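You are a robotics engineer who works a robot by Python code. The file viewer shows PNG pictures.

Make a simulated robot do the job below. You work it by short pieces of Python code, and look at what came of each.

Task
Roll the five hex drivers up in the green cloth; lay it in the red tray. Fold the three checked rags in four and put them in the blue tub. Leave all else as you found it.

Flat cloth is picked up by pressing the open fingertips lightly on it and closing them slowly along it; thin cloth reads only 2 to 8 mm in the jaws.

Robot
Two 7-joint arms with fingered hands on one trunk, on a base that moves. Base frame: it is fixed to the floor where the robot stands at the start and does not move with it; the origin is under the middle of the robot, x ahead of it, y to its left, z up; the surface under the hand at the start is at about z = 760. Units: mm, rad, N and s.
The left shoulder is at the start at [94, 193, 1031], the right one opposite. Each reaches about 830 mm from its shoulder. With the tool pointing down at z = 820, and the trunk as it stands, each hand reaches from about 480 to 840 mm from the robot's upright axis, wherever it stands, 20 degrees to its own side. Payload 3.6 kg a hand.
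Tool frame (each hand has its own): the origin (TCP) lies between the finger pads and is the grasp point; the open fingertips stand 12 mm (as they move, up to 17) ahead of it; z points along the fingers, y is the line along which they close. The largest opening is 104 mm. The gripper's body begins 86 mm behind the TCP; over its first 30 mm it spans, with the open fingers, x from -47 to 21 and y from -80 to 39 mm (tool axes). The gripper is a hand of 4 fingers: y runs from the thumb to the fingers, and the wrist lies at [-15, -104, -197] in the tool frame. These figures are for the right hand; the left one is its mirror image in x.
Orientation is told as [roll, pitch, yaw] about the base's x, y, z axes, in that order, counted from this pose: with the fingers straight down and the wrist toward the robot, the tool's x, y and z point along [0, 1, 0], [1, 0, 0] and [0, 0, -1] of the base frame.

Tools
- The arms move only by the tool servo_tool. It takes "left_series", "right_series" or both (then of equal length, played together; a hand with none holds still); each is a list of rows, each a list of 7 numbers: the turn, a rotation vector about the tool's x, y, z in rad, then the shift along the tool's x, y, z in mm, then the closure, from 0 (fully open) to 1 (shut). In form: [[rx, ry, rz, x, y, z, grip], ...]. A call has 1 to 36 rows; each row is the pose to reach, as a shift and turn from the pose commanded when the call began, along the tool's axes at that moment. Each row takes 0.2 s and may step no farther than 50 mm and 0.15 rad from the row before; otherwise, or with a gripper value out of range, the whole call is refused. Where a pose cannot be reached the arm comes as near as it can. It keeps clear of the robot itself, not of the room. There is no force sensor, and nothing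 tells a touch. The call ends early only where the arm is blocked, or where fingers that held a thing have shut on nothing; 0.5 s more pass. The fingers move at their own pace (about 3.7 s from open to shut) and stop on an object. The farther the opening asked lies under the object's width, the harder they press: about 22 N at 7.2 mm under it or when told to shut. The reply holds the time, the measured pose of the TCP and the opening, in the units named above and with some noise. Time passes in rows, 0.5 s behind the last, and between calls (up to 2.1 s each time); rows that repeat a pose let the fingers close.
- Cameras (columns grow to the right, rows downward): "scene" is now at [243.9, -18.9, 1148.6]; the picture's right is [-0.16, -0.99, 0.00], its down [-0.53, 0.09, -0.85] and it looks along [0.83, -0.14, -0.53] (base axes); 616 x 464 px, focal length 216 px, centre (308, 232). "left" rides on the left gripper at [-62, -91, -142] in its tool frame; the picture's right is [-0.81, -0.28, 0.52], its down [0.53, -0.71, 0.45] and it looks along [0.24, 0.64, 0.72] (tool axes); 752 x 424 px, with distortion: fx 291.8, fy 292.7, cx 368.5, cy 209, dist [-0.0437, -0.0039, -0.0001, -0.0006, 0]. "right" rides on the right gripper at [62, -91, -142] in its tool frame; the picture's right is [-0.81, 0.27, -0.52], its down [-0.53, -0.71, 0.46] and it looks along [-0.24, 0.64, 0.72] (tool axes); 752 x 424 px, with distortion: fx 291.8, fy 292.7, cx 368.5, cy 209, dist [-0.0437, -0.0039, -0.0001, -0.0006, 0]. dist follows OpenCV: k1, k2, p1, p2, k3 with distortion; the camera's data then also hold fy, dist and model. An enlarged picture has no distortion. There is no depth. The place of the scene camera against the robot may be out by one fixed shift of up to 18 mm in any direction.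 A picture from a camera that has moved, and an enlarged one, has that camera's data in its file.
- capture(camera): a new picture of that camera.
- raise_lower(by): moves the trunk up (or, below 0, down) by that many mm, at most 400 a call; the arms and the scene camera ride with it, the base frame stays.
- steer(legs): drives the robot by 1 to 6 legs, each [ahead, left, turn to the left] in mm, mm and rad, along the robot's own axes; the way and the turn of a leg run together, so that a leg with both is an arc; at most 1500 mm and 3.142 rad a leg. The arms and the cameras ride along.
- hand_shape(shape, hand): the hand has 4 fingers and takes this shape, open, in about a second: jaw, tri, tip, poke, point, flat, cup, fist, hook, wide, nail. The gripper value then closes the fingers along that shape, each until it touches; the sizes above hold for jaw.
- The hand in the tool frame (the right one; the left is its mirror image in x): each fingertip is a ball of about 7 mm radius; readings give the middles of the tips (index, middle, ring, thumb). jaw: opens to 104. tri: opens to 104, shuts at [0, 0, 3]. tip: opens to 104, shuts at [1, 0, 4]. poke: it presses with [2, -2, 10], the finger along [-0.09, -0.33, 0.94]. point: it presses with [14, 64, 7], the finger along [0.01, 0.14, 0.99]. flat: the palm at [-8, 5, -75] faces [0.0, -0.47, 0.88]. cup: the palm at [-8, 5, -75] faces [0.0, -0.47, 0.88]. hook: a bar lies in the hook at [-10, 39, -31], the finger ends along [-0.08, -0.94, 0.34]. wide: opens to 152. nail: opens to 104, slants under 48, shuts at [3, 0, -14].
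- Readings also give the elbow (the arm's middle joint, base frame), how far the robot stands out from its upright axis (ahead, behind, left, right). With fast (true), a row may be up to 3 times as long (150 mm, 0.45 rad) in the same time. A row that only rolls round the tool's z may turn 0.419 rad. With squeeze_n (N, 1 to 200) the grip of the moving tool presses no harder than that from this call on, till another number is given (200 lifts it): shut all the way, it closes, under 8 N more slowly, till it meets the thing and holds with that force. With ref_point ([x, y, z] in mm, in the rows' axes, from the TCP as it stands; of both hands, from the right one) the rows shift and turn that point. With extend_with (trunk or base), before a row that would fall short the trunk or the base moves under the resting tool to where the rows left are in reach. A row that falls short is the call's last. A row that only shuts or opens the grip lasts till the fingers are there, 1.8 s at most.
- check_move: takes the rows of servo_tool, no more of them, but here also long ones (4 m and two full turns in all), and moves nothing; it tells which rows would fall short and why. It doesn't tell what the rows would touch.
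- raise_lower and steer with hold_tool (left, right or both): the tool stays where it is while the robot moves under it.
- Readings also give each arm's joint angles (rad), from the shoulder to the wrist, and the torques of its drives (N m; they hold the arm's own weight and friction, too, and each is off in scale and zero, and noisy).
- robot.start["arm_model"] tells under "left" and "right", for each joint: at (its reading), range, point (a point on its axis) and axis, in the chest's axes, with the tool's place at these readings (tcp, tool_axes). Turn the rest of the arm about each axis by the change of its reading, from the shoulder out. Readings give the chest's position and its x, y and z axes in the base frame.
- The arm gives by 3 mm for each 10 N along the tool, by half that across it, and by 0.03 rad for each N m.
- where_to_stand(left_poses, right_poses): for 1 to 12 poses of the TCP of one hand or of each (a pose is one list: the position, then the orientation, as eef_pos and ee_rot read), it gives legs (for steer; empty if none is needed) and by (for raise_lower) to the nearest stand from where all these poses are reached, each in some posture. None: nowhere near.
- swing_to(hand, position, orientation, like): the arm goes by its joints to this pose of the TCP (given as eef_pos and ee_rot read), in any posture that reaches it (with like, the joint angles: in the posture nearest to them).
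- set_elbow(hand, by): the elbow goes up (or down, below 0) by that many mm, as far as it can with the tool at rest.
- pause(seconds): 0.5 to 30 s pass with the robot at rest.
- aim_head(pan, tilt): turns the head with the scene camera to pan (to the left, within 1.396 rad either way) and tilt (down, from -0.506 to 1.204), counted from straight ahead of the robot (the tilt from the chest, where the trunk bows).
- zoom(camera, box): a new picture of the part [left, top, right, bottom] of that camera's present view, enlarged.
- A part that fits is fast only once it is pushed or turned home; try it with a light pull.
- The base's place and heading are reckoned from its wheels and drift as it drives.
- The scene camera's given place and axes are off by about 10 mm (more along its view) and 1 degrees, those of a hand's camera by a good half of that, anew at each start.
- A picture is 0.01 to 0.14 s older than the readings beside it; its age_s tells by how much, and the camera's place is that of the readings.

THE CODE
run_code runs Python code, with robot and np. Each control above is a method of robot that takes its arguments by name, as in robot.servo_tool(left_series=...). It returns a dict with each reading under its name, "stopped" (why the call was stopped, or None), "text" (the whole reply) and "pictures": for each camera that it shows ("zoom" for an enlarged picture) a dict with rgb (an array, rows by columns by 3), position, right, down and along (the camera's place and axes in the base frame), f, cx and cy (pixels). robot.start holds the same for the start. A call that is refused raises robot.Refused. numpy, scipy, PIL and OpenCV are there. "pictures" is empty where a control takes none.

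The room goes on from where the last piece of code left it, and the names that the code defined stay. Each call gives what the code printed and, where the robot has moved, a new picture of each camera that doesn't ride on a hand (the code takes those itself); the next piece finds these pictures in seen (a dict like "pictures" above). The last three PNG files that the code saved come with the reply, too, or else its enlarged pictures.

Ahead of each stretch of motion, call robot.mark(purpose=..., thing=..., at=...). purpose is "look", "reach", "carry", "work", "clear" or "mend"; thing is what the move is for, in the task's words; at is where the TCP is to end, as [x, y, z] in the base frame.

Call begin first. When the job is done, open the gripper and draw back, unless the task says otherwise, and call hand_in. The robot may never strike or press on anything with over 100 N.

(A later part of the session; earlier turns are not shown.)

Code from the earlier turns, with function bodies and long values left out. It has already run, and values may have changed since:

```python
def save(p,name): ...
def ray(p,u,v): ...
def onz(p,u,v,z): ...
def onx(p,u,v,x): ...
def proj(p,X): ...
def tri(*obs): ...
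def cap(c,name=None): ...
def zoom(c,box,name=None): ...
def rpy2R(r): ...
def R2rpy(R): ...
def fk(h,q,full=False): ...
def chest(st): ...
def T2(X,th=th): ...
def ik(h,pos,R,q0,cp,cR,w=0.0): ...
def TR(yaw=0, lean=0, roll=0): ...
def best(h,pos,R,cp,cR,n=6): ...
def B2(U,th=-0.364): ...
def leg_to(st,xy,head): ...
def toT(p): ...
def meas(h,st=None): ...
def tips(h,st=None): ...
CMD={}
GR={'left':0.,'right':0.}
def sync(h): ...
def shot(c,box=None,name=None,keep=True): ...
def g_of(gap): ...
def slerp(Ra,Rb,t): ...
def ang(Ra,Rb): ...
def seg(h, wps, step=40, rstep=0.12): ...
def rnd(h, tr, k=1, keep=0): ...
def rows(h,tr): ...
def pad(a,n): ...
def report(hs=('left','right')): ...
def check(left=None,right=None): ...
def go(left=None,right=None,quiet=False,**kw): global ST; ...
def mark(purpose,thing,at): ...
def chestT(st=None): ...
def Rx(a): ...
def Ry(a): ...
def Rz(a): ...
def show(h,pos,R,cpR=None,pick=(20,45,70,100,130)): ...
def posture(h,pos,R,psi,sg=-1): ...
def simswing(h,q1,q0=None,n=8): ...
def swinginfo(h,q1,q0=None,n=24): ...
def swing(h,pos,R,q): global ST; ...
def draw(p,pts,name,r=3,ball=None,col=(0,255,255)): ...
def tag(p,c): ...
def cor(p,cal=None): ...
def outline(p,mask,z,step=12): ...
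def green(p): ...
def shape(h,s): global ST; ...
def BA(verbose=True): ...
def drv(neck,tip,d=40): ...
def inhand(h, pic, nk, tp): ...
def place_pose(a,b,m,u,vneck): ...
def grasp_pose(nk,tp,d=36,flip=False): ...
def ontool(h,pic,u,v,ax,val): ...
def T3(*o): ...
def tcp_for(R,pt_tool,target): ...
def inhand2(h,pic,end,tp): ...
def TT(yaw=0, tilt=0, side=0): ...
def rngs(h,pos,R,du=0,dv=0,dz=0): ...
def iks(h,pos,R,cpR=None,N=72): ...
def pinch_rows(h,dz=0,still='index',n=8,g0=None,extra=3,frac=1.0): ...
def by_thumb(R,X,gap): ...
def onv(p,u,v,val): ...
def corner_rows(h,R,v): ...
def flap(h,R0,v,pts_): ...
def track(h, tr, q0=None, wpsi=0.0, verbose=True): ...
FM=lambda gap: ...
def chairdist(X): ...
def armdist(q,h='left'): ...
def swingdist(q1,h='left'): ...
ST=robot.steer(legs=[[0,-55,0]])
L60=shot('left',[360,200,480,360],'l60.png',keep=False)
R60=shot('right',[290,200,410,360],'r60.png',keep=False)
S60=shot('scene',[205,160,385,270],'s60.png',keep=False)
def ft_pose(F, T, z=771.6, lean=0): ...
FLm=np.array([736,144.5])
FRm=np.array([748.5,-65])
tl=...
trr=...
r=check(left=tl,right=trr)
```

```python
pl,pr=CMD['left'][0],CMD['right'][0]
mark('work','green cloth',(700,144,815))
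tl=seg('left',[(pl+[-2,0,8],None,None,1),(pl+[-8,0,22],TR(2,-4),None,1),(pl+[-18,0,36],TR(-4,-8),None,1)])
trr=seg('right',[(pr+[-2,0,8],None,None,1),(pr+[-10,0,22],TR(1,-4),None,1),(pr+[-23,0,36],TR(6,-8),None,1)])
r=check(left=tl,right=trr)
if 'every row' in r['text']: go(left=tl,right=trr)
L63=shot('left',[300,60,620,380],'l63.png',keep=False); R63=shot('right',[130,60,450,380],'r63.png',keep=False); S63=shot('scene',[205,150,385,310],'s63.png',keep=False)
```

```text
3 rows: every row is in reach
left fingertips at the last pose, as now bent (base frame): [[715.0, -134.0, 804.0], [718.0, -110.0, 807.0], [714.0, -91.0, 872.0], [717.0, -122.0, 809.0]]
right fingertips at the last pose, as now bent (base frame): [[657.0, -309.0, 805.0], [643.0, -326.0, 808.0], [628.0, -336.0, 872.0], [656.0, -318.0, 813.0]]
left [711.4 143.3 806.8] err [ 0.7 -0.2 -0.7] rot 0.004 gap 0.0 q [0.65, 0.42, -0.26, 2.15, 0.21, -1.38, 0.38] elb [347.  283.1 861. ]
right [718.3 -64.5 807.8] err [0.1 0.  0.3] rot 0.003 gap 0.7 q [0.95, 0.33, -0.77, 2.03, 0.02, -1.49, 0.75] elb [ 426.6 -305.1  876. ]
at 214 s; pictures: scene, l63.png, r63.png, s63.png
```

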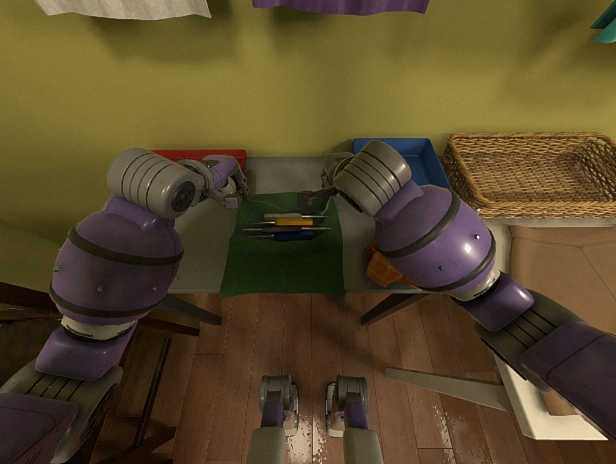

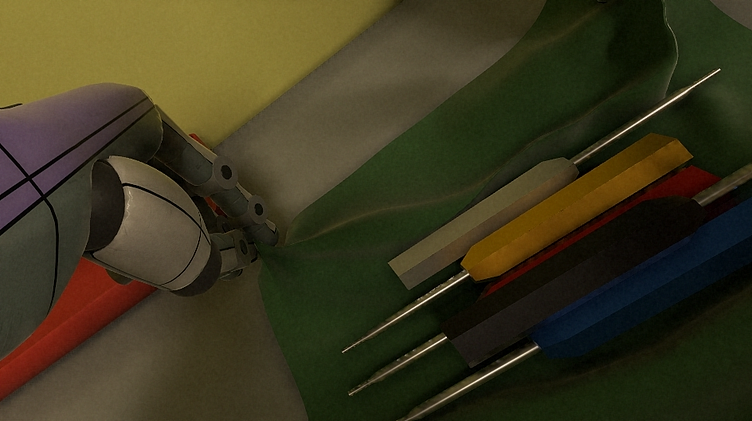

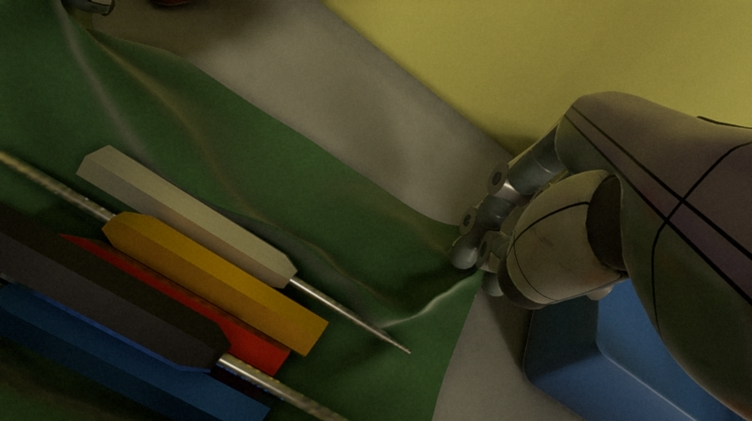

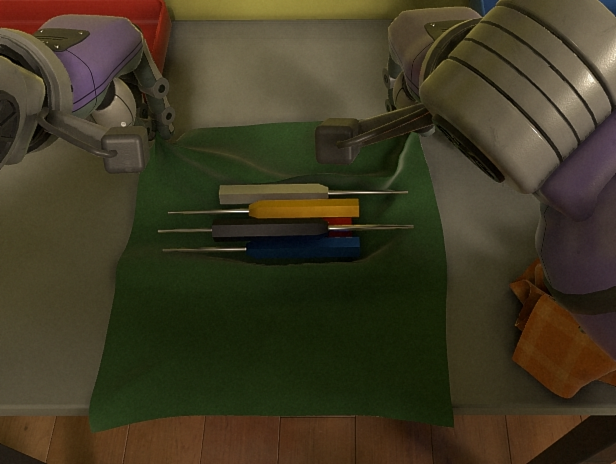

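```python
a=proj(cor(shot('left',keep=False)),CMD['right'][0]); b=proj(cor(shot('right',keep=False)),CMD['left'][0]); print(a,b)
L64=shot('left',[a[0]-80,max(a[1]-45,0),a[0]+80,max(a[1]-45,0)+110],'l64.png',keep=False); R64=shot('right',[b[0]-80,max(b[1]-45,0),b[0]+80,max(b[1]-45,0)+110],'r64.png',keep=False)
S64=shot('scene',[215,165,285,220],'s64.png',keep=False)
```

```text
[657.7  36.2] [35.7 35.3]
Traceback (most recent call last):
  File "code99", line 3, in <module>
    L64=shot('left',[a[0]-80,max(a[1]-45,0),a[0]+80,max(a[1]-45,0)+110],'l64.png',keep=False); R64=shot('right',[b[0]-80,max(b[1]-45,0),b[0]+80,max(b[1]-45,0)+110],'r64.png',keep=False)
                                                                                                   ~~~~^^^^^^^^^^^^^^^^^^^^^^^^^^^^^^^^^^^^^^^^^^^^^^^^^^^^^^^^^^^^^^^^^^^^^^^^^^^^^^^^^^
  File "code9", line 17, in shot
    p=toT(cap(c) if box is None else zoom(c,box)); p['cam']=c; p['st']=ST
                                     ~~~~^^^^^^^
  File "code2", line 36, in zoom
    p=robot.zoom(camera=c,box=[int(b) for b in box])['pictures']['zoom']
      ~~~~~~~~~~^^^^^^^^^^^^^^^^^^^^^^^^^^^^^^^^^^^^
Refused: -44 is not a number from 0 to 752
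at 214 s; pictures: l64.png
```

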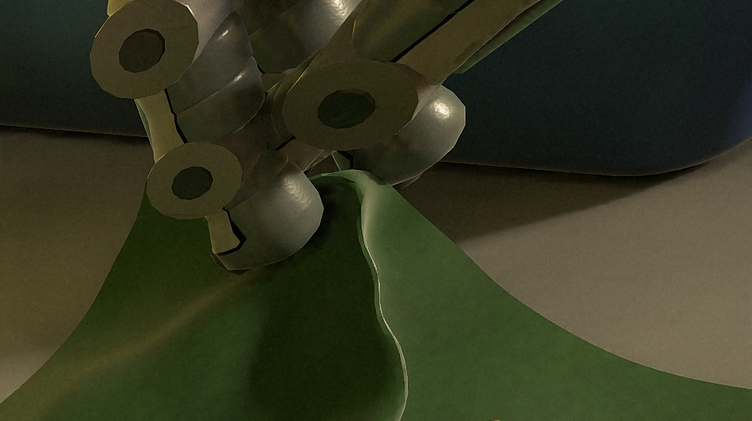

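```python
tl=seg('left',[((702,148,817),TR(-10,-11),None,1),((692,152,824),TR(-16,-14),None,1),((681,154,827),TR(-22,-17),None,1)])
trr=seg('right',[((708,-70,818),TR(11,-11),None,1),((696,-74,825),TR(16,-14),None,1),((683,-76,828),TR(22,-17),None,1)])
r=check(left=tl,right=trr)
if 'every row' in r['text']: go(left=tl,right=trr)
L65=shot('left',[300,20,700,380],'l65.png',keep=False); R65=shot('right',[40,20,450,380],'r65.png',keep=False); S65=shot('scene',[205,150,385,310],'s65.png',keep=False)
```

```text
3 rows: every row is in reach
left fingertips at the last pose, as now bent (base frame): [[686.0, -113.0, 825.0], [697.0, -91.0, 827.0], [691.0, -64.0, 889.0], [692.0, -102.0, 829.0]]
right fingertips at the last pose, as now bent (base frame): [[614.0, -305.0, 827.0], [608.0, -325.0, 828.0], [588.0, -340.0, 890.0], [620.0, -314.0, 836.0]]
left [681.1 153.9 827.1] err [ 0.1 -0.1  0.1] rot 0.005 gap 0.0 q [0.46, 0.65, -0.12, 2.26, 0.57, -1.04, 0.14] elb [294.5 347.6 891. ]
right [682.7 -76.1 827.9] err [-0.3 -0.1 -0.1] rot 0.001 gap 0.7 q [0.84, 0.57, -0.76, 2.25, 0.14, -1.22, 0.64] elb [ 389.  -375.1  890. ]
at 215 s; pictures: scene, l65.png, r65.png, s65.png
```

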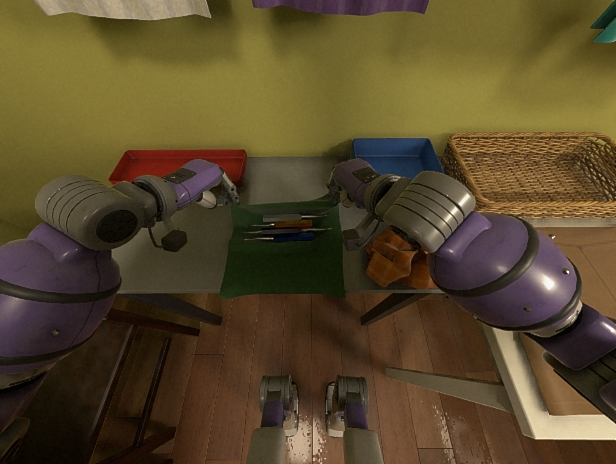

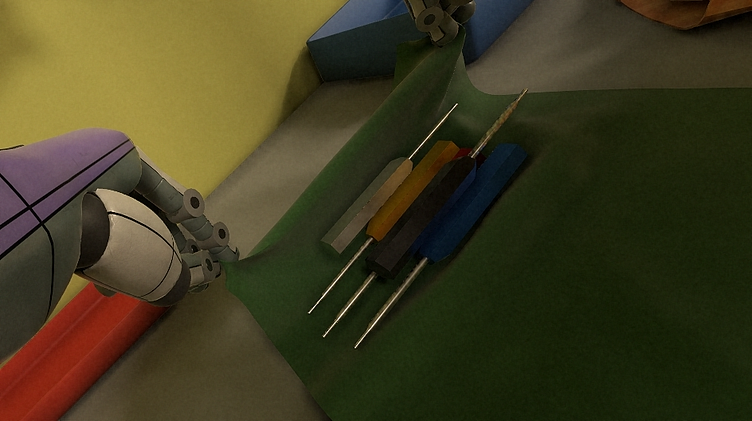

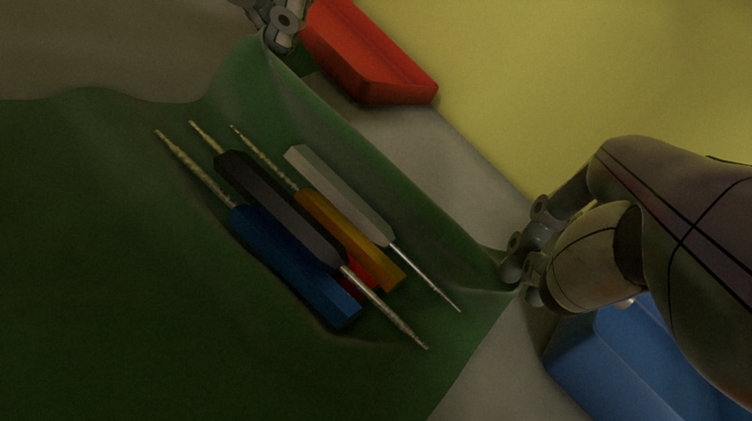

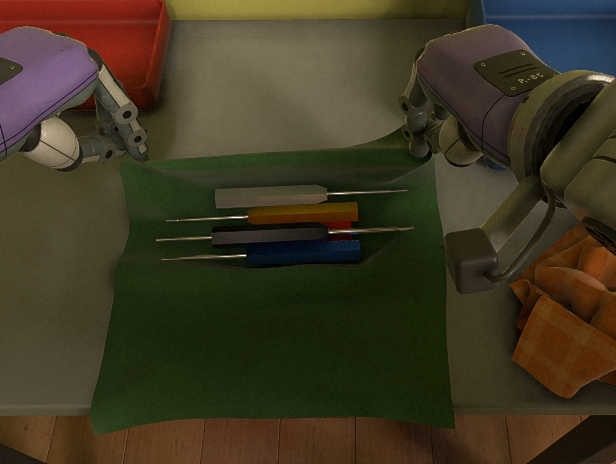

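```python
mark('mend','hex drivers',(660,154,850))
W=[(680,834,-18),(677,841,-19),(672,847,-20),(665,851,-21),(657,853,-22)]
tl=seg('left',[((u,154,z),TR(-22,l),None,1) for u,z,l in W]); trr=seg('right',[((u+2,-76,z+1),TR(22,l),None,1) for u,z,l in W])
r=check(left=tl,right=trr)
if 'every row' in r['text']: go(left=tl,right=trr)
L66=shot('left',[300,20,700,380],'l66.png',keep=False); S66=shot('scene',[205,170,375,310],'s66.png',keep=False)
```

```text
5 rows: every row is in reach
left fingertips at the last pose, as now bent (base frame): [[664.0, -104.0, 851.0], [674.0, -83.0, 853.0], [665.0, -52.0, 913.0], [669.0, -93.0, 855.0]]
right fingertips at the last pose, as now bent (base frame): [[592.0, -297.0, 853.0], [585.0, -317.0, 855.0], [560.0, -331.0, 913.0], [597.0, -305.0, 863.0]]
left [657.1 153.4 853.6] err [ 0.1 -0.6  0.6] rot 0.002 gap 0.0 q [0.32, 0.66, -0.02, 2.4, 0.56, -0.98, 0.17] elb [262.3 353.6 896. ]
right [659.  -76.2 854. ] err [-0.  -0.2  0. ] rot 0.002 gap 0.7 q [0.76, 0.6, -0.74, 2.39, 0.04, -1.22, 0.67] elb [ 367.5 -383.3  887. ]
at 217 s; pictures: scene, l66.png, s66.png
```

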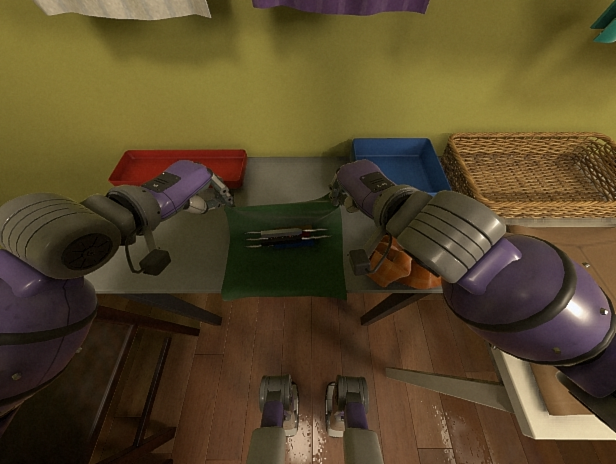

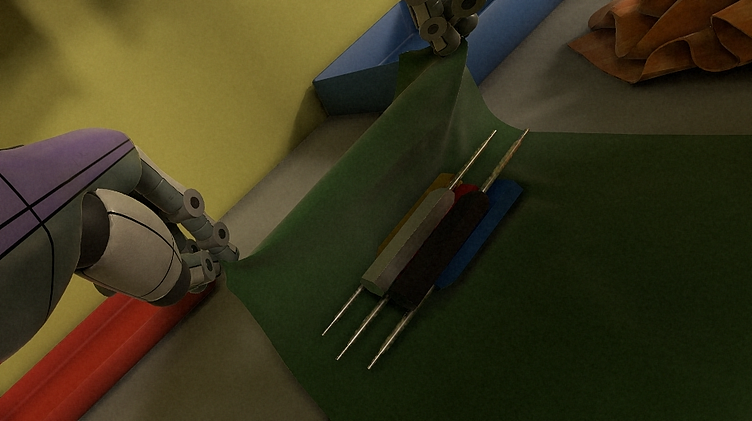

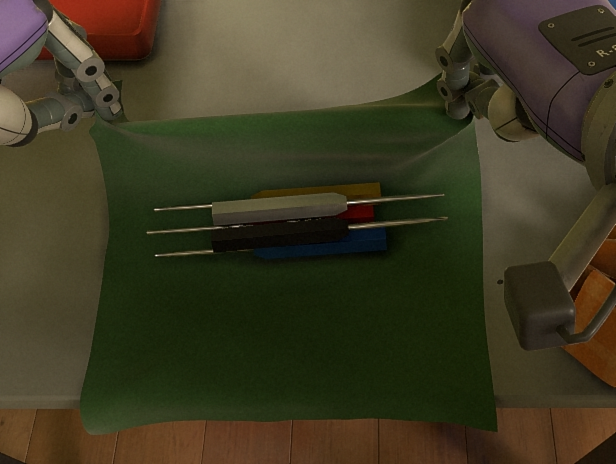

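```python
q=cor(S66)
for n,(u,v,z) in dict(bn=(253,254,769),rt=(147,233,769),yt=(155,209,769),wn=(347,206,783),kn=(349,226,783)).items(): print(n,onz(q,u,v,z))
mark('carry','green cloth',(705,152,778))
W=[(668,848,-19,22),(684,841,-15,21),(699,832,-10,20),(712,822,-5,19),(722,812,0,18),(724,803,3,18),(718,792,5,18),(711,783,5,18),(704,777,5,18)]
tl=seg('left',[((u,152,z),TR(-y,l),None,1) for u,z,l,y in W]); trr=seg('right',[((u+4,-75,z+1),TR(y,l),None,1) for u,z,l,y in W])
r=check(left=tl,right=trr)
if 'every row' in r['text']: go(left=tl,right=trr)
L67=shot('left',[300,20,700,380],'l67.png',keep=False); S67=shot('scene',[205,160,375,300],'s67.png',keep=False)
```

```text
bn [604.9  60.2 769. ]
rt [619.8 131.6 769. ]
yt [638.  129.1 769. ]
wn [633.   -0.6 783. ]
kn [618.3  -2.2 783. ]
9 rows: every row is in reach
left fingertips at the last pose, as now bent (base frame): [[707.0, -122.0, 773.0], [717.0, -101.0, 777.0], [729.0, -90.0, 843.0], [713.0, -112.0, 778.0]]
right fingertips at the last pose, as now bent (base frame): [[638.0, -313.0, 776.0], [631.0, -333.0, 780.0], [634.0, -347.0, 844.0], [646.0, -323.0, 782.0]]
left [704.4 151.7 777.7] err [ 0.4 -0.3  0.7] rot 0.007 gap 0.0 q [0.8, 0.56, -0.36, 1.98, 0.55, -1.43, 0.22] elb [382.1 320.  891. ]
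right [708.  -75.1 778.5] err [ 0.  -0.1  0.5] rot 0.002 gap 0.7 q [1.05, 0.4, -0.79, 1.9, 0.38, -1.48, 0.57] elb [ 449.3 -325.4  898. ]
at 219 s; pictures: scene, l67.png, s67.png
```

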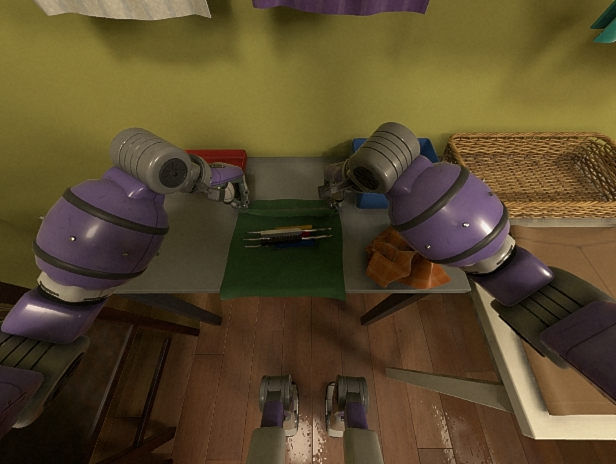

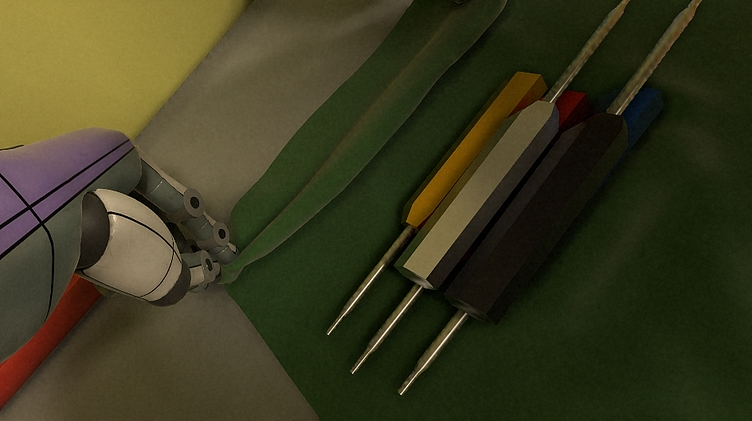

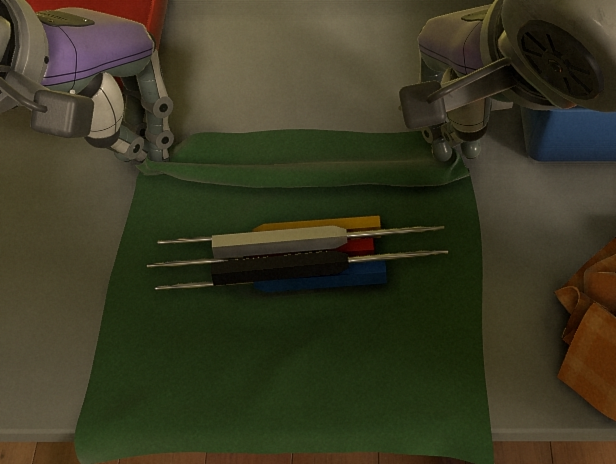

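```python
pl,pr=CMD['left'][0],CMD['right'][0]
mark('clear','green cloth',(560,190,830))
def rel2(h,s,yaw):
    p,R=CMD[h]; return rnd(h,seg(h,[(p+[0,0,1],None,9,1),(p+[0,s*3,2],None,17,1),(p+[0,s*8,6],None,25,1),(p+[0,s*16,20],None,32,1),(p+[-15,s*24,45],None,38,1),((560,40+s*150,835),TR(-s*45,-30),56,7)]))
tl,trr=rel2('left',1,-18),rel2('right',-1,18)
r=check(left=tl,right=trr)
if 'every row' in r['text']: go(left=tl,right=trr)
S68=shot('scene',[200,160,380,320],'s68.png',keep=False)
```

```text
12 rows: every row is in reach
left fingertips at the last pose, as now bent (base frame): [[581.0, -33.0, 834.0], [599.0, -17.0, 834.0], [599.0, 22.0, 890.0], [590.0, -24.0, 837.0]]
right fingertips at the last pose, as now bent (base frame): [[484.0, -293.0, 835.0], [485.0, -314.0, 835.0], [460.0, -340.0, 890.0], [491.0, -299.0, 845.0]]
left [561.1 190.4 834.5] err [ 1.1  0.4 -0.5] rot 0.007 gap 55.5 q [-0.21, 0.72, 0.41, 2.3, 1.63, -0.72, -0.94] elb [150.3 375.1 956. ]
right [ 560.5 -110.1  834.6] err [ 0.5 -0.1 -0.4] rot 0.002 gap 13.7 q [0.26, 1.04, -0.5, 2.5, 0.22, -0.47, 0.47] elb [ 263.  -485.2  972. ]
at 223 s; pictures: scene, s68.png
```

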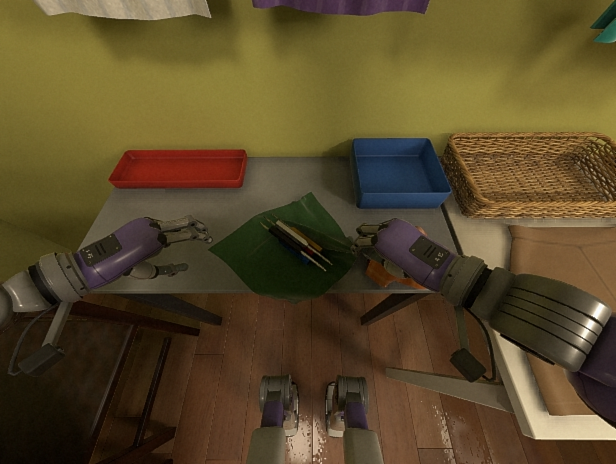

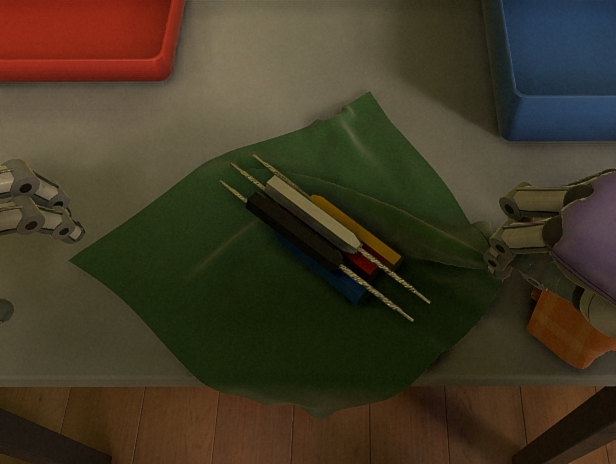

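```python
print(ST['right_fingertips'],ST['right_finger_gap'],GR)
R68=shot('right',[290,190,420,330],keep=False); draw(cor(R68),tips('right'),'r68.png',ball=7)
a=proj(cor(shot('left',keep=False)),CMD['right'][0]); print(a)
x0=min(max(a[0]-60,0),632); y0=max(a[1]-45,0); L68=shot('left',[x0,y0,x0+120,y0+90],keep=False); draw(cor(L68),tips('right'),'l68.png',ball=7)
S69=shot('scene',[330,210,400,275],'s69.png',keep=False)
```

```text
[[5.7, 6.5, 0.7], [-9.9, 1.0, -8.0], [-25.1, -7.2, -56.2], [-2.8, 12.0, -5.8]] 13.7 {'left': 0.46153846153846156, 'right': 0.46153846153846156}
[518.7  59.9]
at 226 s; pictures: r68.png, l68.png, s69.png
```

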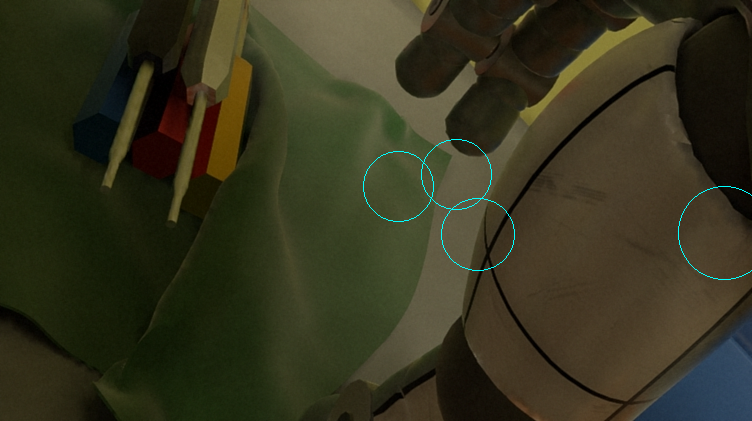

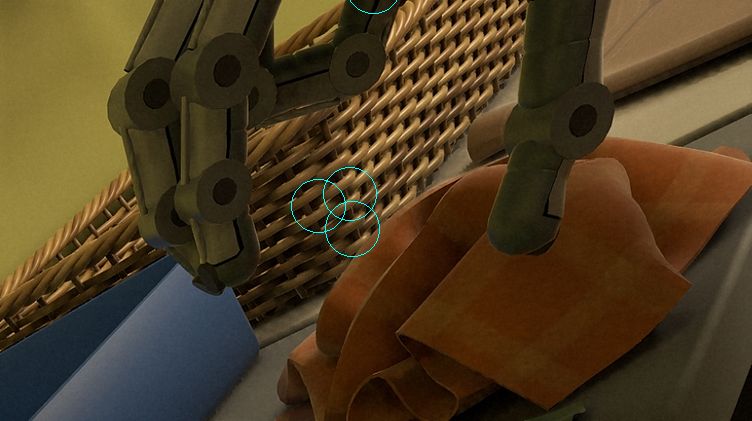

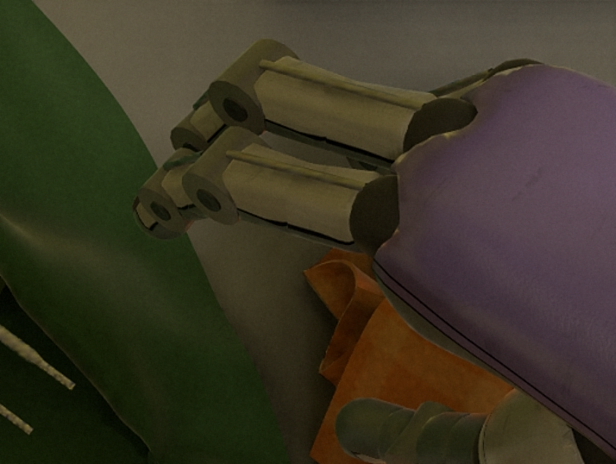

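```python
ST=robot.pause(seconds=0.5); report()
S70=shot('scene',[195,175,385,320],'s70.png',keep=False); L70=shot('left',[330,40,720,400],'l70.png',keep=False); R70=shot('right',[100,60,480,424],'r70.png',keep=False)
```

```text
left [560.  190.4 835. ] err [-0.   0.4  0. ] rot 0.007 gap 55.5 q [-0.21, 0.72, 0.41, 2.31, 1.63, -0.72, -0.94] elb [150. 376. 956.]
right [ 559.9 -110.2  834.7] err [-0.1 -0.2 -0.3] rot 0.004 gap 57.4 q [0.26, 1.04, -0.49, 2.5, 0.22, -0.47, 0.47] elb [ 263.  -485.2  972. ]
at 226 s; pictures: scene, s70.png, l70.png, r70.png
```

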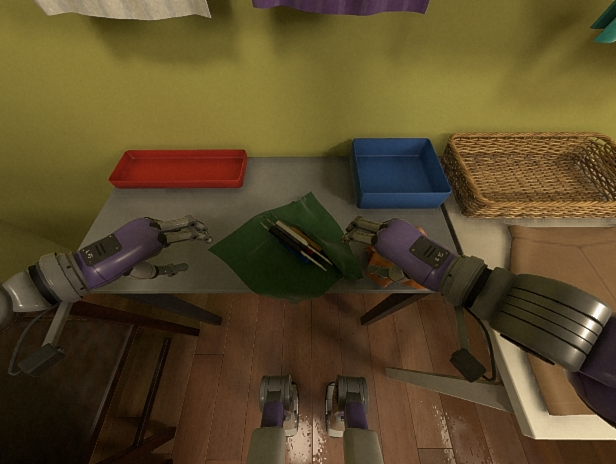

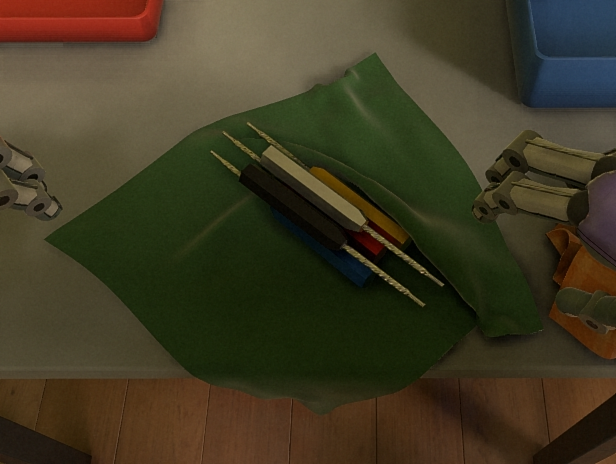

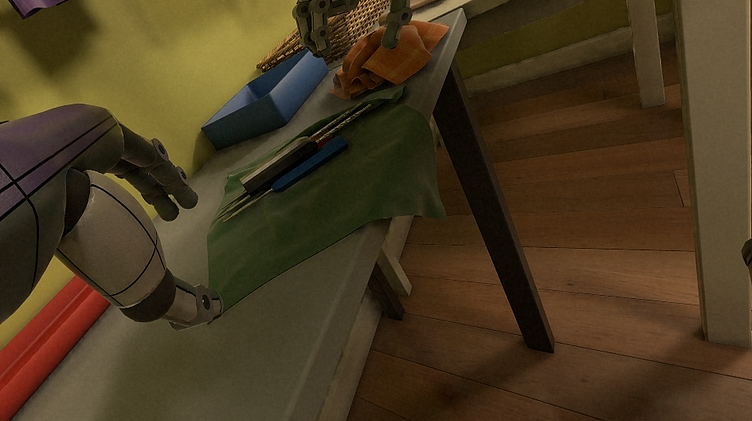

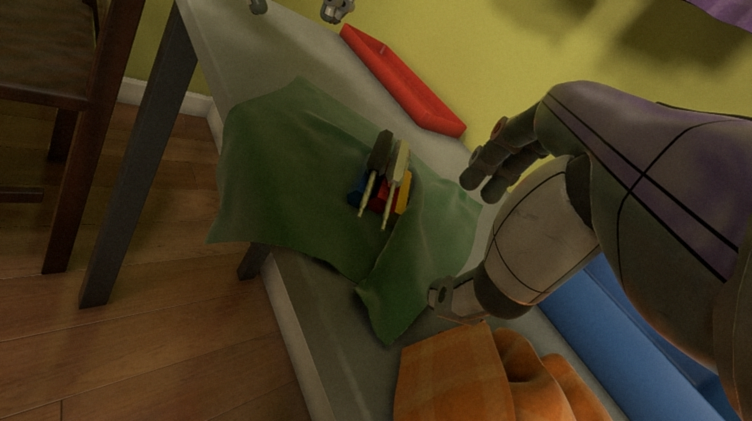

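```python
q=cor(S70); G={n:onz(q,u,v,z) for n,(u,v,z) in dict(NL=(45,239,762),ne=(180,362,762),le=(190,133,762),FL=(375,52,762),FR=(543,331,763),fe=(470,195,762),frs=(483,336,765),bt=(211,151,769),bend=(368,277,769),wt=(444,286,783),wend=(265,156,783)).items()}
for n,x in G.items(): print(n,x)
d=G['bend']-G['bt']; print(np.degrees(np.arctan2(d[0],-d[1])))
print(T3((L70,446,217),(R70,206,241)))
```

```text
NL [600.1 203.7 762. ]
ne [517.2  99.8 762. ]
le [686.8 116.6 762. ]
FL [764.3 -20.  762. ]
FR [ 538.1 -126.2  763. ]
fe [635.7 -86.9 762. ]
frs [534. -88. 765.]
bt [666.8  97.2 769. ]
bend [571.2 -16.1 769. ]
wt [560.  -63.3 783. ]
wend [654.1  55.5 783. ]
-40.16288666726281
(array([500.3,  17.1, 690.6]), [0.5, 0.5])
at 226 s; pictures: none, as the robot has not moved
```

```python
a0,b0=np.array([622.5,152]),np.array([551,-100.5]); a1,b1=np.array([541,128]),np.array([756,-77])
def twopt(a0,b0,a1,b1,n):
    d0,d1=b0-a0,b1-a1; t0,t1=np.arctan2(d0[1],d0[0]),np.arctan2(d1[1],d1[0]); out=[]
    for i in range(1,n+1):
        s=i/n; s=s*s*(3-2*s)*0.5+s*0.5; m=(a0+b0)/2*(1-s)+(a1+b1)/2*s; t=t0+(t1-t0)*s; L=np.linalg.norm(d0)+(np.linalg.norm(d1)-np.linalg.norm(d0))*min(1,s*1.3)
        e=np.array([np.cos(t),np.sin(t)]); out.append((m-e*L/2,m+e*L/2,s))
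    return out
ZP_=771.3
mark('mend','green cloth',(*a0,ZP_))
tl=rnd('left',seg('left',[((*a0,800),TR(-70),14,7),((*a0,780),None,10,2),((*a0,ZP_),None,10,2)]),keep=2); trr=rnd('right',seg('right',[((b0[0]+8,b0[1]+5,812),TR(-8),14,7),((*b0,785),TR(-10),10,2),((*b0,ZP_),None,10,2)]),keep=2)
r=check(left=tl,right=trr)
if 'every row' in r['text']: go(left=tl,right=trr)
W=twopt(a0,b0,a1,b1,16)
tl=seg('left',[((*a,ZP_),TR(-70+42*s),None,1) for a,b,s in W]); trr=seg('right',[((*b,ZP_),TR(-10+54*s),None,1) for a,b,s in W])
r=check(left=tl,right=trr)
S71=shot('scene',[195,175,385,320],'s71.png',keep=False); R71=shot('right',[270,170,450,350],'r71.png',keep=False)
```

```text
11 rows: right hand would fall short: row 1, 2, 3, 4, 5, 6, 7, 8, 9, 10, 11 (row 1: joint 4 at its end (1 is at the shoulder); short by 2.0 mm and 0.105 rad; another posture of the arm reaches the last pose; with extend_with the robot looks for a place from which the rows are in reach)
left fingertips at the last pose, as now bent (base frame): [[627.0, -114.0, 767.0], [643.0, -115.0, 767.0], [661.0, -73.0, 827.0], [637.0, -43.0, 768.0]]
right fingertips at the last pose, as now bent (base frame): [[513.0, -301.0, 767.0], [504.0, -316.0, 767.0], [460.0, -308.0, 827.0], [448.0, -272.0, 768.0]]
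16 rows: right hand would fall short: row 1, 2 (row 1: joint 4 at its end (1 is at the shoulder); short by 59.0 mm and 0.995 rad; another posture of the arm reaches the last pose; with extend_with the robot looks for a place from which the rows are in reach)
left fingertips at the last pose, as now bent (base frame): [[568.0, -105.0, 767.0], [580.0, -94.0, 767.0], [565.0, -51.0, 827.0], [528.0, -46.0, 768.0]]
right fingertips at the last pose, as now bent (base frame): [[708.0, -320.0, 767.0], [715.0, -336.0, 767.0], [682.0, -367.0, 827.0], [646.0, -355.0, 768.0]]
at 226 s; pictures: scene, s71.png, r71.png
```

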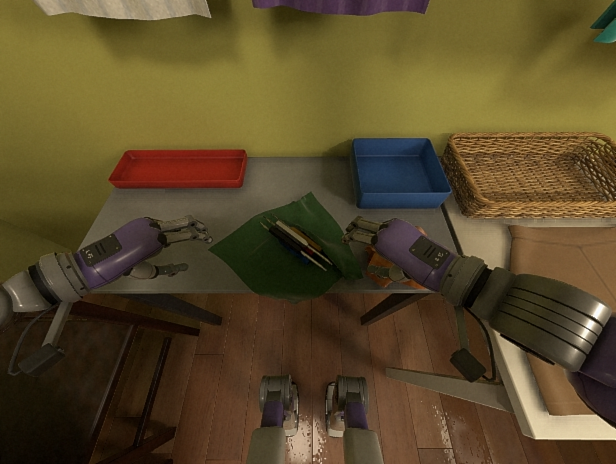

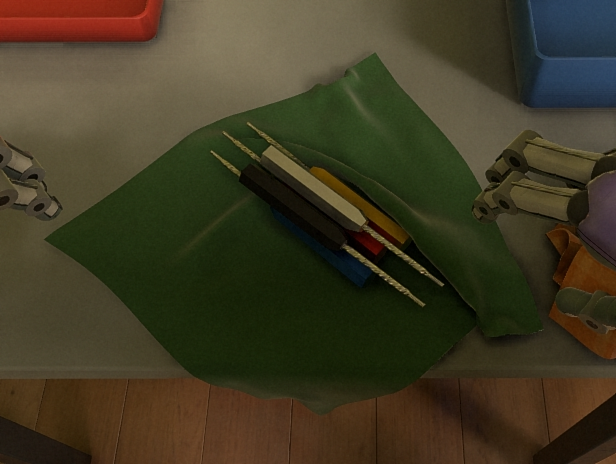

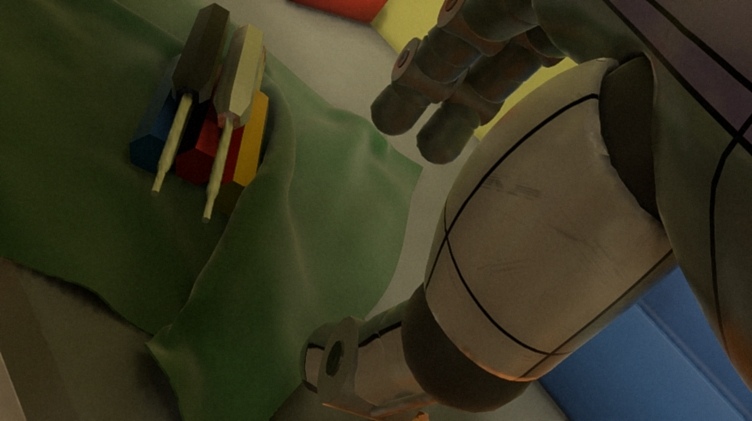

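```python
def check(left=None,right=None,quiet=False):
    n=max(len(left or []),len(right or [])); kw={}
    if left: kw['left_series']=rows('left',pad(left,n))[:36]
    if right: kw['right_series']=rows('right',pad(right,n))[:36]
    r=robot.check_move(**kw); ok='every row' in r['text']
    if not ok and not quiet: print(n,'rows:',' | '.join(l[:230] for l in r['text'].split('\n') if 'fingertips at' not in l))
    return ok
def run(left=None,right=None,**kw):
    if check(left,right): return go(left=left,right=right,**kw)
    print('NOT RUN'); return False
done=False
for y0 in (0,10,20,30):
    tl=rnd('left',seg('left',[((*a0,800),TR(-70),14,7),((*a0,780),None,10,2),((*a0,ZP_),None,10,2)]),keep=2)
    trr=rnd('right',seg('right',[((578,-92,812),TR(y0+12,-8),25,4),((560,-97,792),TR(y0),12,3),((*b0,780),None,10,2),((*b0,ZP_),None,10,2)]),keep=2)
    if check(tl,trr): print(y0); done=go(left=tl,right=trr); break
if done:
    tl=seg('left',[((*a,ZP_),TR(-70+42*s),None,1) for a,b,s in W]); trr=seg('right',[((*b,ZP_),TR(y0+(50-y0)*s),None,1) for a,b,s in W])
    run(tl[:8],trr[:8])
S71=shot('scene',[195,165,385,320],'s71.png',keep=False)
```

```text
11 rows: right hand would fall short: row 1, 2, 3, 4, 5, 6, 7, 8, 9, 10, 11 (row 1: joint 4 at its end (1 is at the shoulder); short by 4.0 mm and 0.105 rad; another posture of the arm reaches the last pose; with extend_with the robot look
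11 rows: right hand would fall short: row 1, 2, 3, 4, 5, 6, 7, 8, 9, 10 (row 1: joint 4 at its end (1 is at the shoulder); short by 3.0 mm and 0.07 rad; another posture of the arm reaches the last pose; with extend_with the robot looks for
11 rows: right hand would fall short: row 2, 3 (row 2: joint 4 at its end (1 is at the shoulder); short by 6.0 mm and 0.105 rad; another posture of the arm reaches the last pose; with extend_with the robot looks for a place from which the 
30
left [622.8 151.9 772.2] err [ 0.3 -0.1  0.9] rot 0.004 gap 7.8 q [0.72, 0.89, -0.42, 2.0, 1.3, -1.19, -0.68] elb [349.4 397.4 947. ]
right [ 551.  -100.3  773.4] err [0.  0.2 2.1] rot 0.007 gap 10.7 q [0.63, 0.71, -0.8, 2.45, 0.24, -1.36, 0.57] elb [ 330.7 -410.1  896. ]
left [579.7 163.1 772. ] err [-0.4  0.   0.7] rot 0.005 gap 10.7 q [0.38, 0.98, -0.24, 2.26, 0.99, -1.02, -0.2] elb [284.9 417.8 961. ]
right [ 654.5 -111.2  773.5] err [-0.7  0.6  2.2] rot 0.007 gap 11.5 q [0.92, 0.7, -0.77, 2.1, 0.64, -1.18, 0.26] elb [ 400.9 -409.1  919. ]
at 231 s; pictures: scene, s71.png
```

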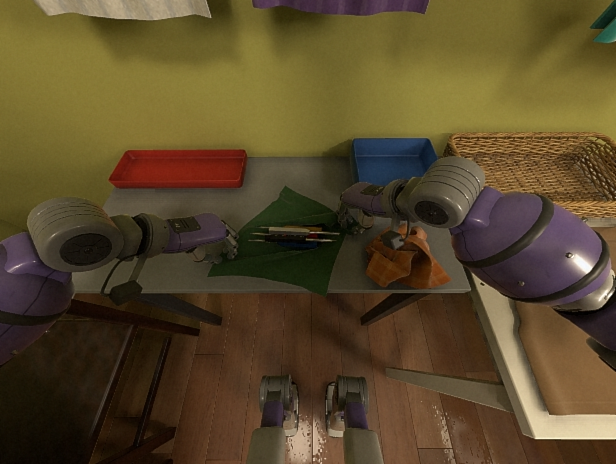

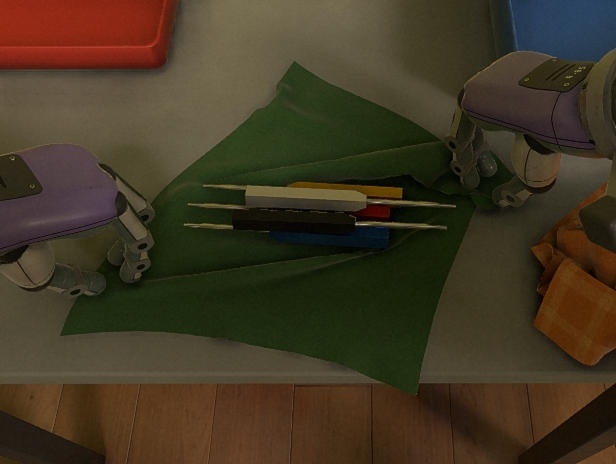

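```python
tl=rnd('left',seg('left',[((560,153,ZP_),TR(-40),None,3),((540,140,ZP_),TR(-30),None,3)])); trr=rnd('right',seg('right',[((705,-97,ZP_+0.7),TR(50),None,3),((752,-68,ZP_+0.7),TR(55),None,3)]))
run(tl,trr)
S72=shot('scene',[195,165,385,320],'s72.png',keep=False)
```

```text
left [540.1 140.4 772.4] err [0.1 0.4 1.1] rot 0.005 gap 10.0 q [0.17, 0.81, -0.2, 2.49, 0.52, -1.17, 0.23] elb [233.5 384.3 927. ]
right [751.7 -67.7 773.5] err [-0.3  0.3  1.5] rot 0.005 gap 11.5 q [1.23, 0.48, -0.85, 1.61, 0.94, -1.12, -0.21] elb [ 483.1 -346.7  936. ]
at 233 s; pictures: scene, s72.png
```

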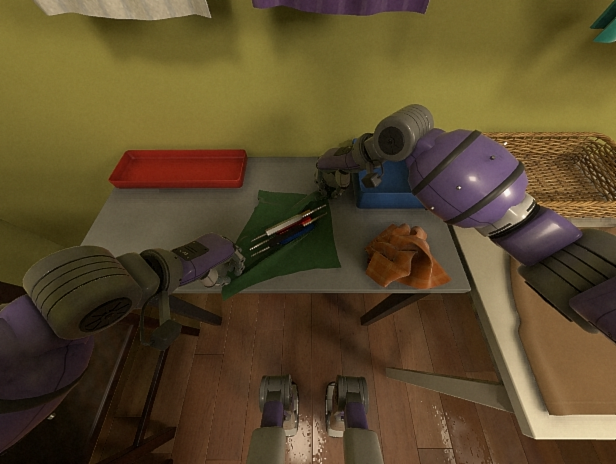

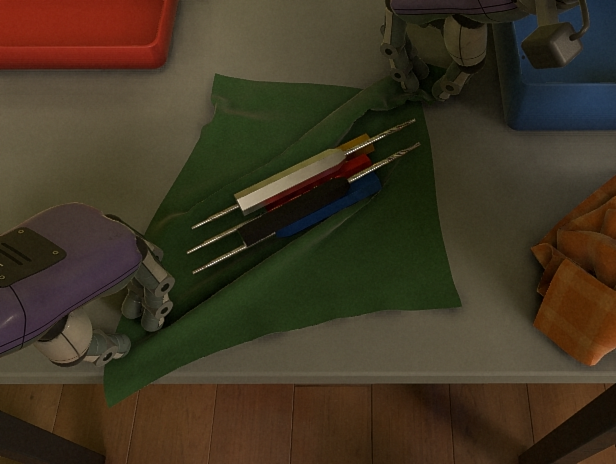

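```python
q=cor(S72); G={n:onz(q,u,v,z) for n,(u,v,z) in dict(NL=(106,405,758),FL=(215,73,762),fe=(360,89,762),le=(146,232,762),NR=(461,307,762),re=(427,130,762),ne=(330,320,762)).items()}
for n,x in G.items(): print(n,x)
a0=G['FL'][:2]+[-24,-14]; b0=G['NR'][:2]+[46,24]; a1=np.array([742,138]); b1=np.array([538,-64]); print(a0,b0)
pl,pr=CMD['left'][0],CMD['right'][0]
mark('mend','green cloth',(*a0,ZP_))
tl=rnd('left',seg('left',[(pl+[3,0,20],None,None,1),((600,135,815),TR(-45),None,3),((a0[0],a0[1]+8,805),TR(-60),None,4),((*a0,782),None,None,1),((*a0,ZP_),None,None,2)]),keep=2)
trr=rnd('right',seg('right',[(pr+[0,0,20],None,None,1),((700,-85,820),None,None,3),((b0[0],b0[1]-8,805),TR(55),None,4),((*b0,782),None,None,1),((*b0,ZP_+.5),None,None,2)]),keep=2)
if run(tl,trr):
    run(seg('left',[((*(a0+(a1-a0)*0.85),ZP_),TR(-55),None,7)]),seg('right',[((*(b0+(b1-b0)*0.85),ZP_+.5),TR(50),None,7)]))
S73=shot('scene',[195,165,385,320],'s73.png',keep=False)
```

```text
NL [494.  150.9 758. ]
FL [769.9 112.9 762. ]
fe [752.8 -11.2 762. ]
le [617.7 145.4 762. ]
NR [561.  -83.1 762. ]
re [710.9 -65.6 762. ]
ne [551.    7.1 762. ]
[745.9  98.9] [607.  -59.1]
left [746.4  98.6 772.4] err [ 0.5 -0.3  1.1] rot 0.003 gap 7.4 q [1.08, 0.56, -0.56, 1.6, 1.09, -1.24, -0.56] elb [446.9 315.8 925. ]
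right [606.5 -59.4 772.4] err [-0.5 -0.3  0.6] rot 0.003 gap 11.8 q [0.95, 0.65, -0.88, 2.17, 0.69, -1.2, 0.13] elb [ 407.8 -393.6  912.1]
left [742.7 131.9 772.2] err [ 0.1 -0.3  0.9] rot 0.003 gap 10.4 q [1.02, 0.63, -0.51, 1.64, 1.09, -1.22, -0.52] elb [429.9 335.  927. ]
right [547.8 -64.  772.6] err [-0.6 -0.7  0.8] rot 0.004 gap 11.5 q [0.78, 0.7, -0.9, 2.37, 0.47, -1.27, 0.3] elb [ 366.6 -406.1  902. ]
at 237 s; pictures: scene, s73.png
```

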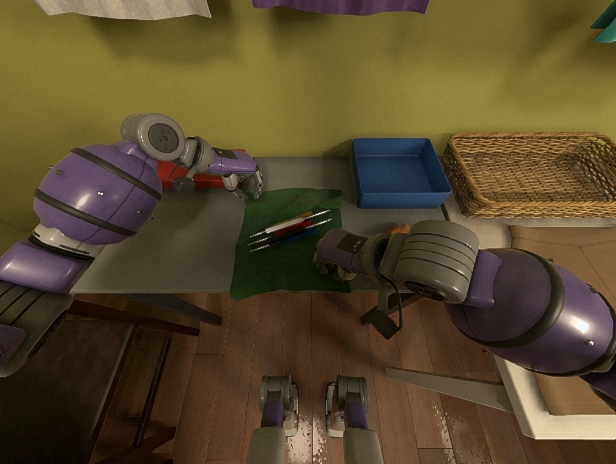

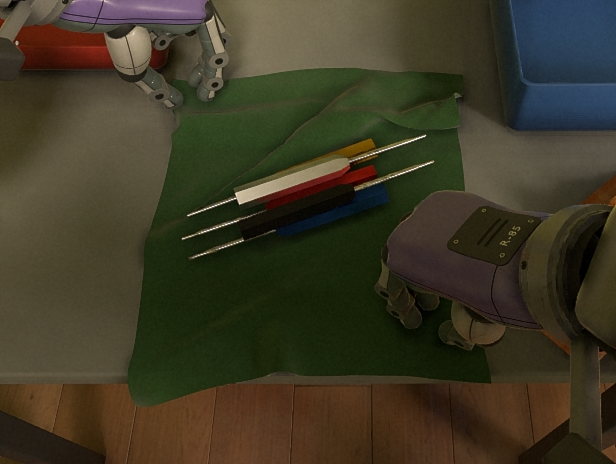

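```python
report()
import inspect
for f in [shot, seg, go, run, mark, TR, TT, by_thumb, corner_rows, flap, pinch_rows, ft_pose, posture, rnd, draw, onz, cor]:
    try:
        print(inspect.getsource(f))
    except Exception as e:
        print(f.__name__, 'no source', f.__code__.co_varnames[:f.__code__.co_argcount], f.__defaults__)
pA=shot('scene',[195,165,385,320],'S74')
```

```text
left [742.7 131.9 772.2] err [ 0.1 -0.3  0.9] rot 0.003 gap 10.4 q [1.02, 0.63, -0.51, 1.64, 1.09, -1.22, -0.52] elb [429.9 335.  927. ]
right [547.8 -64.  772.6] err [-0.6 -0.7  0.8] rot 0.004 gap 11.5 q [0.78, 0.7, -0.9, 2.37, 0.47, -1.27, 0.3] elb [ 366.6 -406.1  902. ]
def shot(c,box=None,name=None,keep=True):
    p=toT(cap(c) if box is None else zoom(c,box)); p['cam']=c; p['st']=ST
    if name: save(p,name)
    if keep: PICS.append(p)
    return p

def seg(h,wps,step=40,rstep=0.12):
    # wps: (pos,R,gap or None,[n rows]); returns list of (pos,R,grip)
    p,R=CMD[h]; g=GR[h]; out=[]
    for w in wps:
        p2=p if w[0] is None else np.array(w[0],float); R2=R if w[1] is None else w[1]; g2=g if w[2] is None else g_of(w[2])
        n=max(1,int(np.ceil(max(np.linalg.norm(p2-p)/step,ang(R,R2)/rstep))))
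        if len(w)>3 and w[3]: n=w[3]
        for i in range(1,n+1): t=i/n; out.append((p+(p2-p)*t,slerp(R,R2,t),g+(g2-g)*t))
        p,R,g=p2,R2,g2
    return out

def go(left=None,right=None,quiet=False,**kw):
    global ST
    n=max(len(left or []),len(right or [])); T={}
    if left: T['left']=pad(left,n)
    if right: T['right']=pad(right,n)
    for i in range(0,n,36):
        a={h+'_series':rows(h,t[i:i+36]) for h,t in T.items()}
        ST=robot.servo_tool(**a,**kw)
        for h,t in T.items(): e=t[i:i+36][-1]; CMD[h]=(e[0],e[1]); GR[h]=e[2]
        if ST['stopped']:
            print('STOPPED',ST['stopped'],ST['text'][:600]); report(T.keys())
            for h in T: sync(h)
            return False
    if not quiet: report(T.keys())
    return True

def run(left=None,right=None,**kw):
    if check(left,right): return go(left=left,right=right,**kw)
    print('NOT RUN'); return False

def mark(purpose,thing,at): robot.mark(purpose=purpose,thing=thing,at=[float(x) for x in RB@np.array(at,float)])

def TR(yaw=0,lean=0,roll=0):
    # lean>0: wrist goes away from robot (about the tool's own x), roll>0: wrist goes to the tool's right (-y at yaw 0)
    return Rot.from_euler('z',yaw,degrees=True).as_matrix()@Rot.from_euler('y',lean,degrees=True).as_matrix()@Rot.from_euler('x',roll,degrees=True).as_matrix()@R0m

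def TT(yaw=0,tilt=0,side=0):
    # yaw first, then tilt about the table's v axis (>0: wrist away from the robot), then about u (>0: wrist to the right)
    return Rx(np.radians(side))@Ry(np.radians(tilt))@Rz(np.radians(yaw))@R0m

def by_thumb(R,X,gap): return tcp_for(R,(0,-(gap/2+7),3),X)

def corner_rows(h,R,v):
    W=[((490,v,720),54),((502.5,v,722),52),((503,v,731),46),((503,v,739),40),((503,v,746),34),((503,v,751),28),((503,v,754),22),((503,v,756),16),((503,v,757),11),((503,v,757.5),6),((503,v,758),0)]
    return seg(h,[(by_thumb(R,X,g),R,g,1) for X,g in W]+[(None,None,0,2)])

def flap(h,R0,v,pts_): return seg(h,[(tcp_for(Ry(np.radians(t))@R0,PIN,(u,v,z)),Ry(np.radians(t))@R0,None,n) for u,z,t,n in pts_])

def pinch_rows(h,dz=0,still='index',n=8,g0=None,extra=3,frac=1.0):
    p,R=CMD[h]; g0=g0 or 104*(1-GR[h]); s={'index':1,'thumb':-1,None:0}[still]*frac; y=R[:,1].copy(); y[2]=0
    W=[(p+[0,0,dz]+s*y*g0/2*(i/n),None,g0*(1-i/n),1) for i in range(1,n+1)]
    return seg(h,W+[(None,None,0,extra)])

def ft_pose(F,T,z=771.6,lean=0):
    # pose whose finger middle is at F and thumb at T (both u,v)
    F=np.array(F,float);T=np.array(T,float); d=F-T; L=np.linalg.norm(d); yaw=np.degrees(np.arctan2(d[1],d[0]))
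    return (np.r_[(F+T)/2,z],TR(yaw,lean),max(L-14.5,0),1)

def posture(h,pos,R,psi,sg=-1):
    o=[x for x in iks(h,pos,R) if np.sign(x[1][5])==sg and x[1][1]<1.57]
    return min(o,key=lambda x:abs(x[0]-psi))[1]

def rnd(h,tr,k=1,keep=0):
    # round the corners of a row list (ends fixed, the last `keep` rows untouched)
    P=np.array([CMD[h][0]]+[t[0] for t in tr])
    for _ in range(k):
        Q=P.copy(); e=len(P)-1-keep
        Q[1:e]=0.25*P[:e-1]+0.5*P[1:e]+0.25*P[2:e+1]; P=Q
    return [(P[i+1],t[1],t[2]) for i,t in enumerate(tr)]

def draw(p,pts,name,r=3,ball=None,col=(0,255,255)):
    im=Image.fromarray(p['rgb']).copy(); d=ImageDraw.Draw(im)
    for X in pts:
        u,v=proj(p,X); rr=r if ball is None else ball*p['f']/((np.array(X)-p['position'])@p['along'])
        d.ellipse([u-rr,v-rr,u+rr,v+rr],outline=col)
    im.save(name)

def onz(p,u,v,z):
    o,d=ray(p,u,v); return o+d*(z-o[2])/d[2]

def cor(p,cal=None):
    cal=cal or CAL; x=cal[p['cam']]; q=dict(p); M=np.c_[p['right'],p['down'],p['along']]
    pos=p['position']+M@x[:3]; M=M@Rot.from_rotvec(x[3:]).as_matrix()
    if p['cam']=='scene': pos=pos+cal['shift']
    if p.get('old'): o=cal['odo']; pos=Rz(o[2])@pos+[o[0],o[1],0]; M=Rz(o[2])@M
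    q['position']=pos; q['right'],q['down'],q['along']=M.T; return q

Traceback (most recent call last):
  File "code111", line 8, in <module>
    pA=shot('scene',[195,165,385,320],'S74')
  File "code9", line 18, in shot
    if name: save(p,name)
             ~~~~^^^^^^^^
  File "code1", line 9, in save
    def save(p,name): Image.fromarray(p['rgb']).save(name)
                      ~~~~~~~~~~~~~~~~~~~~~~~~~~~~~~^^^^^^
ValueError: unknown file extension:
at 237 s; pictures: 395_zoom.png
```

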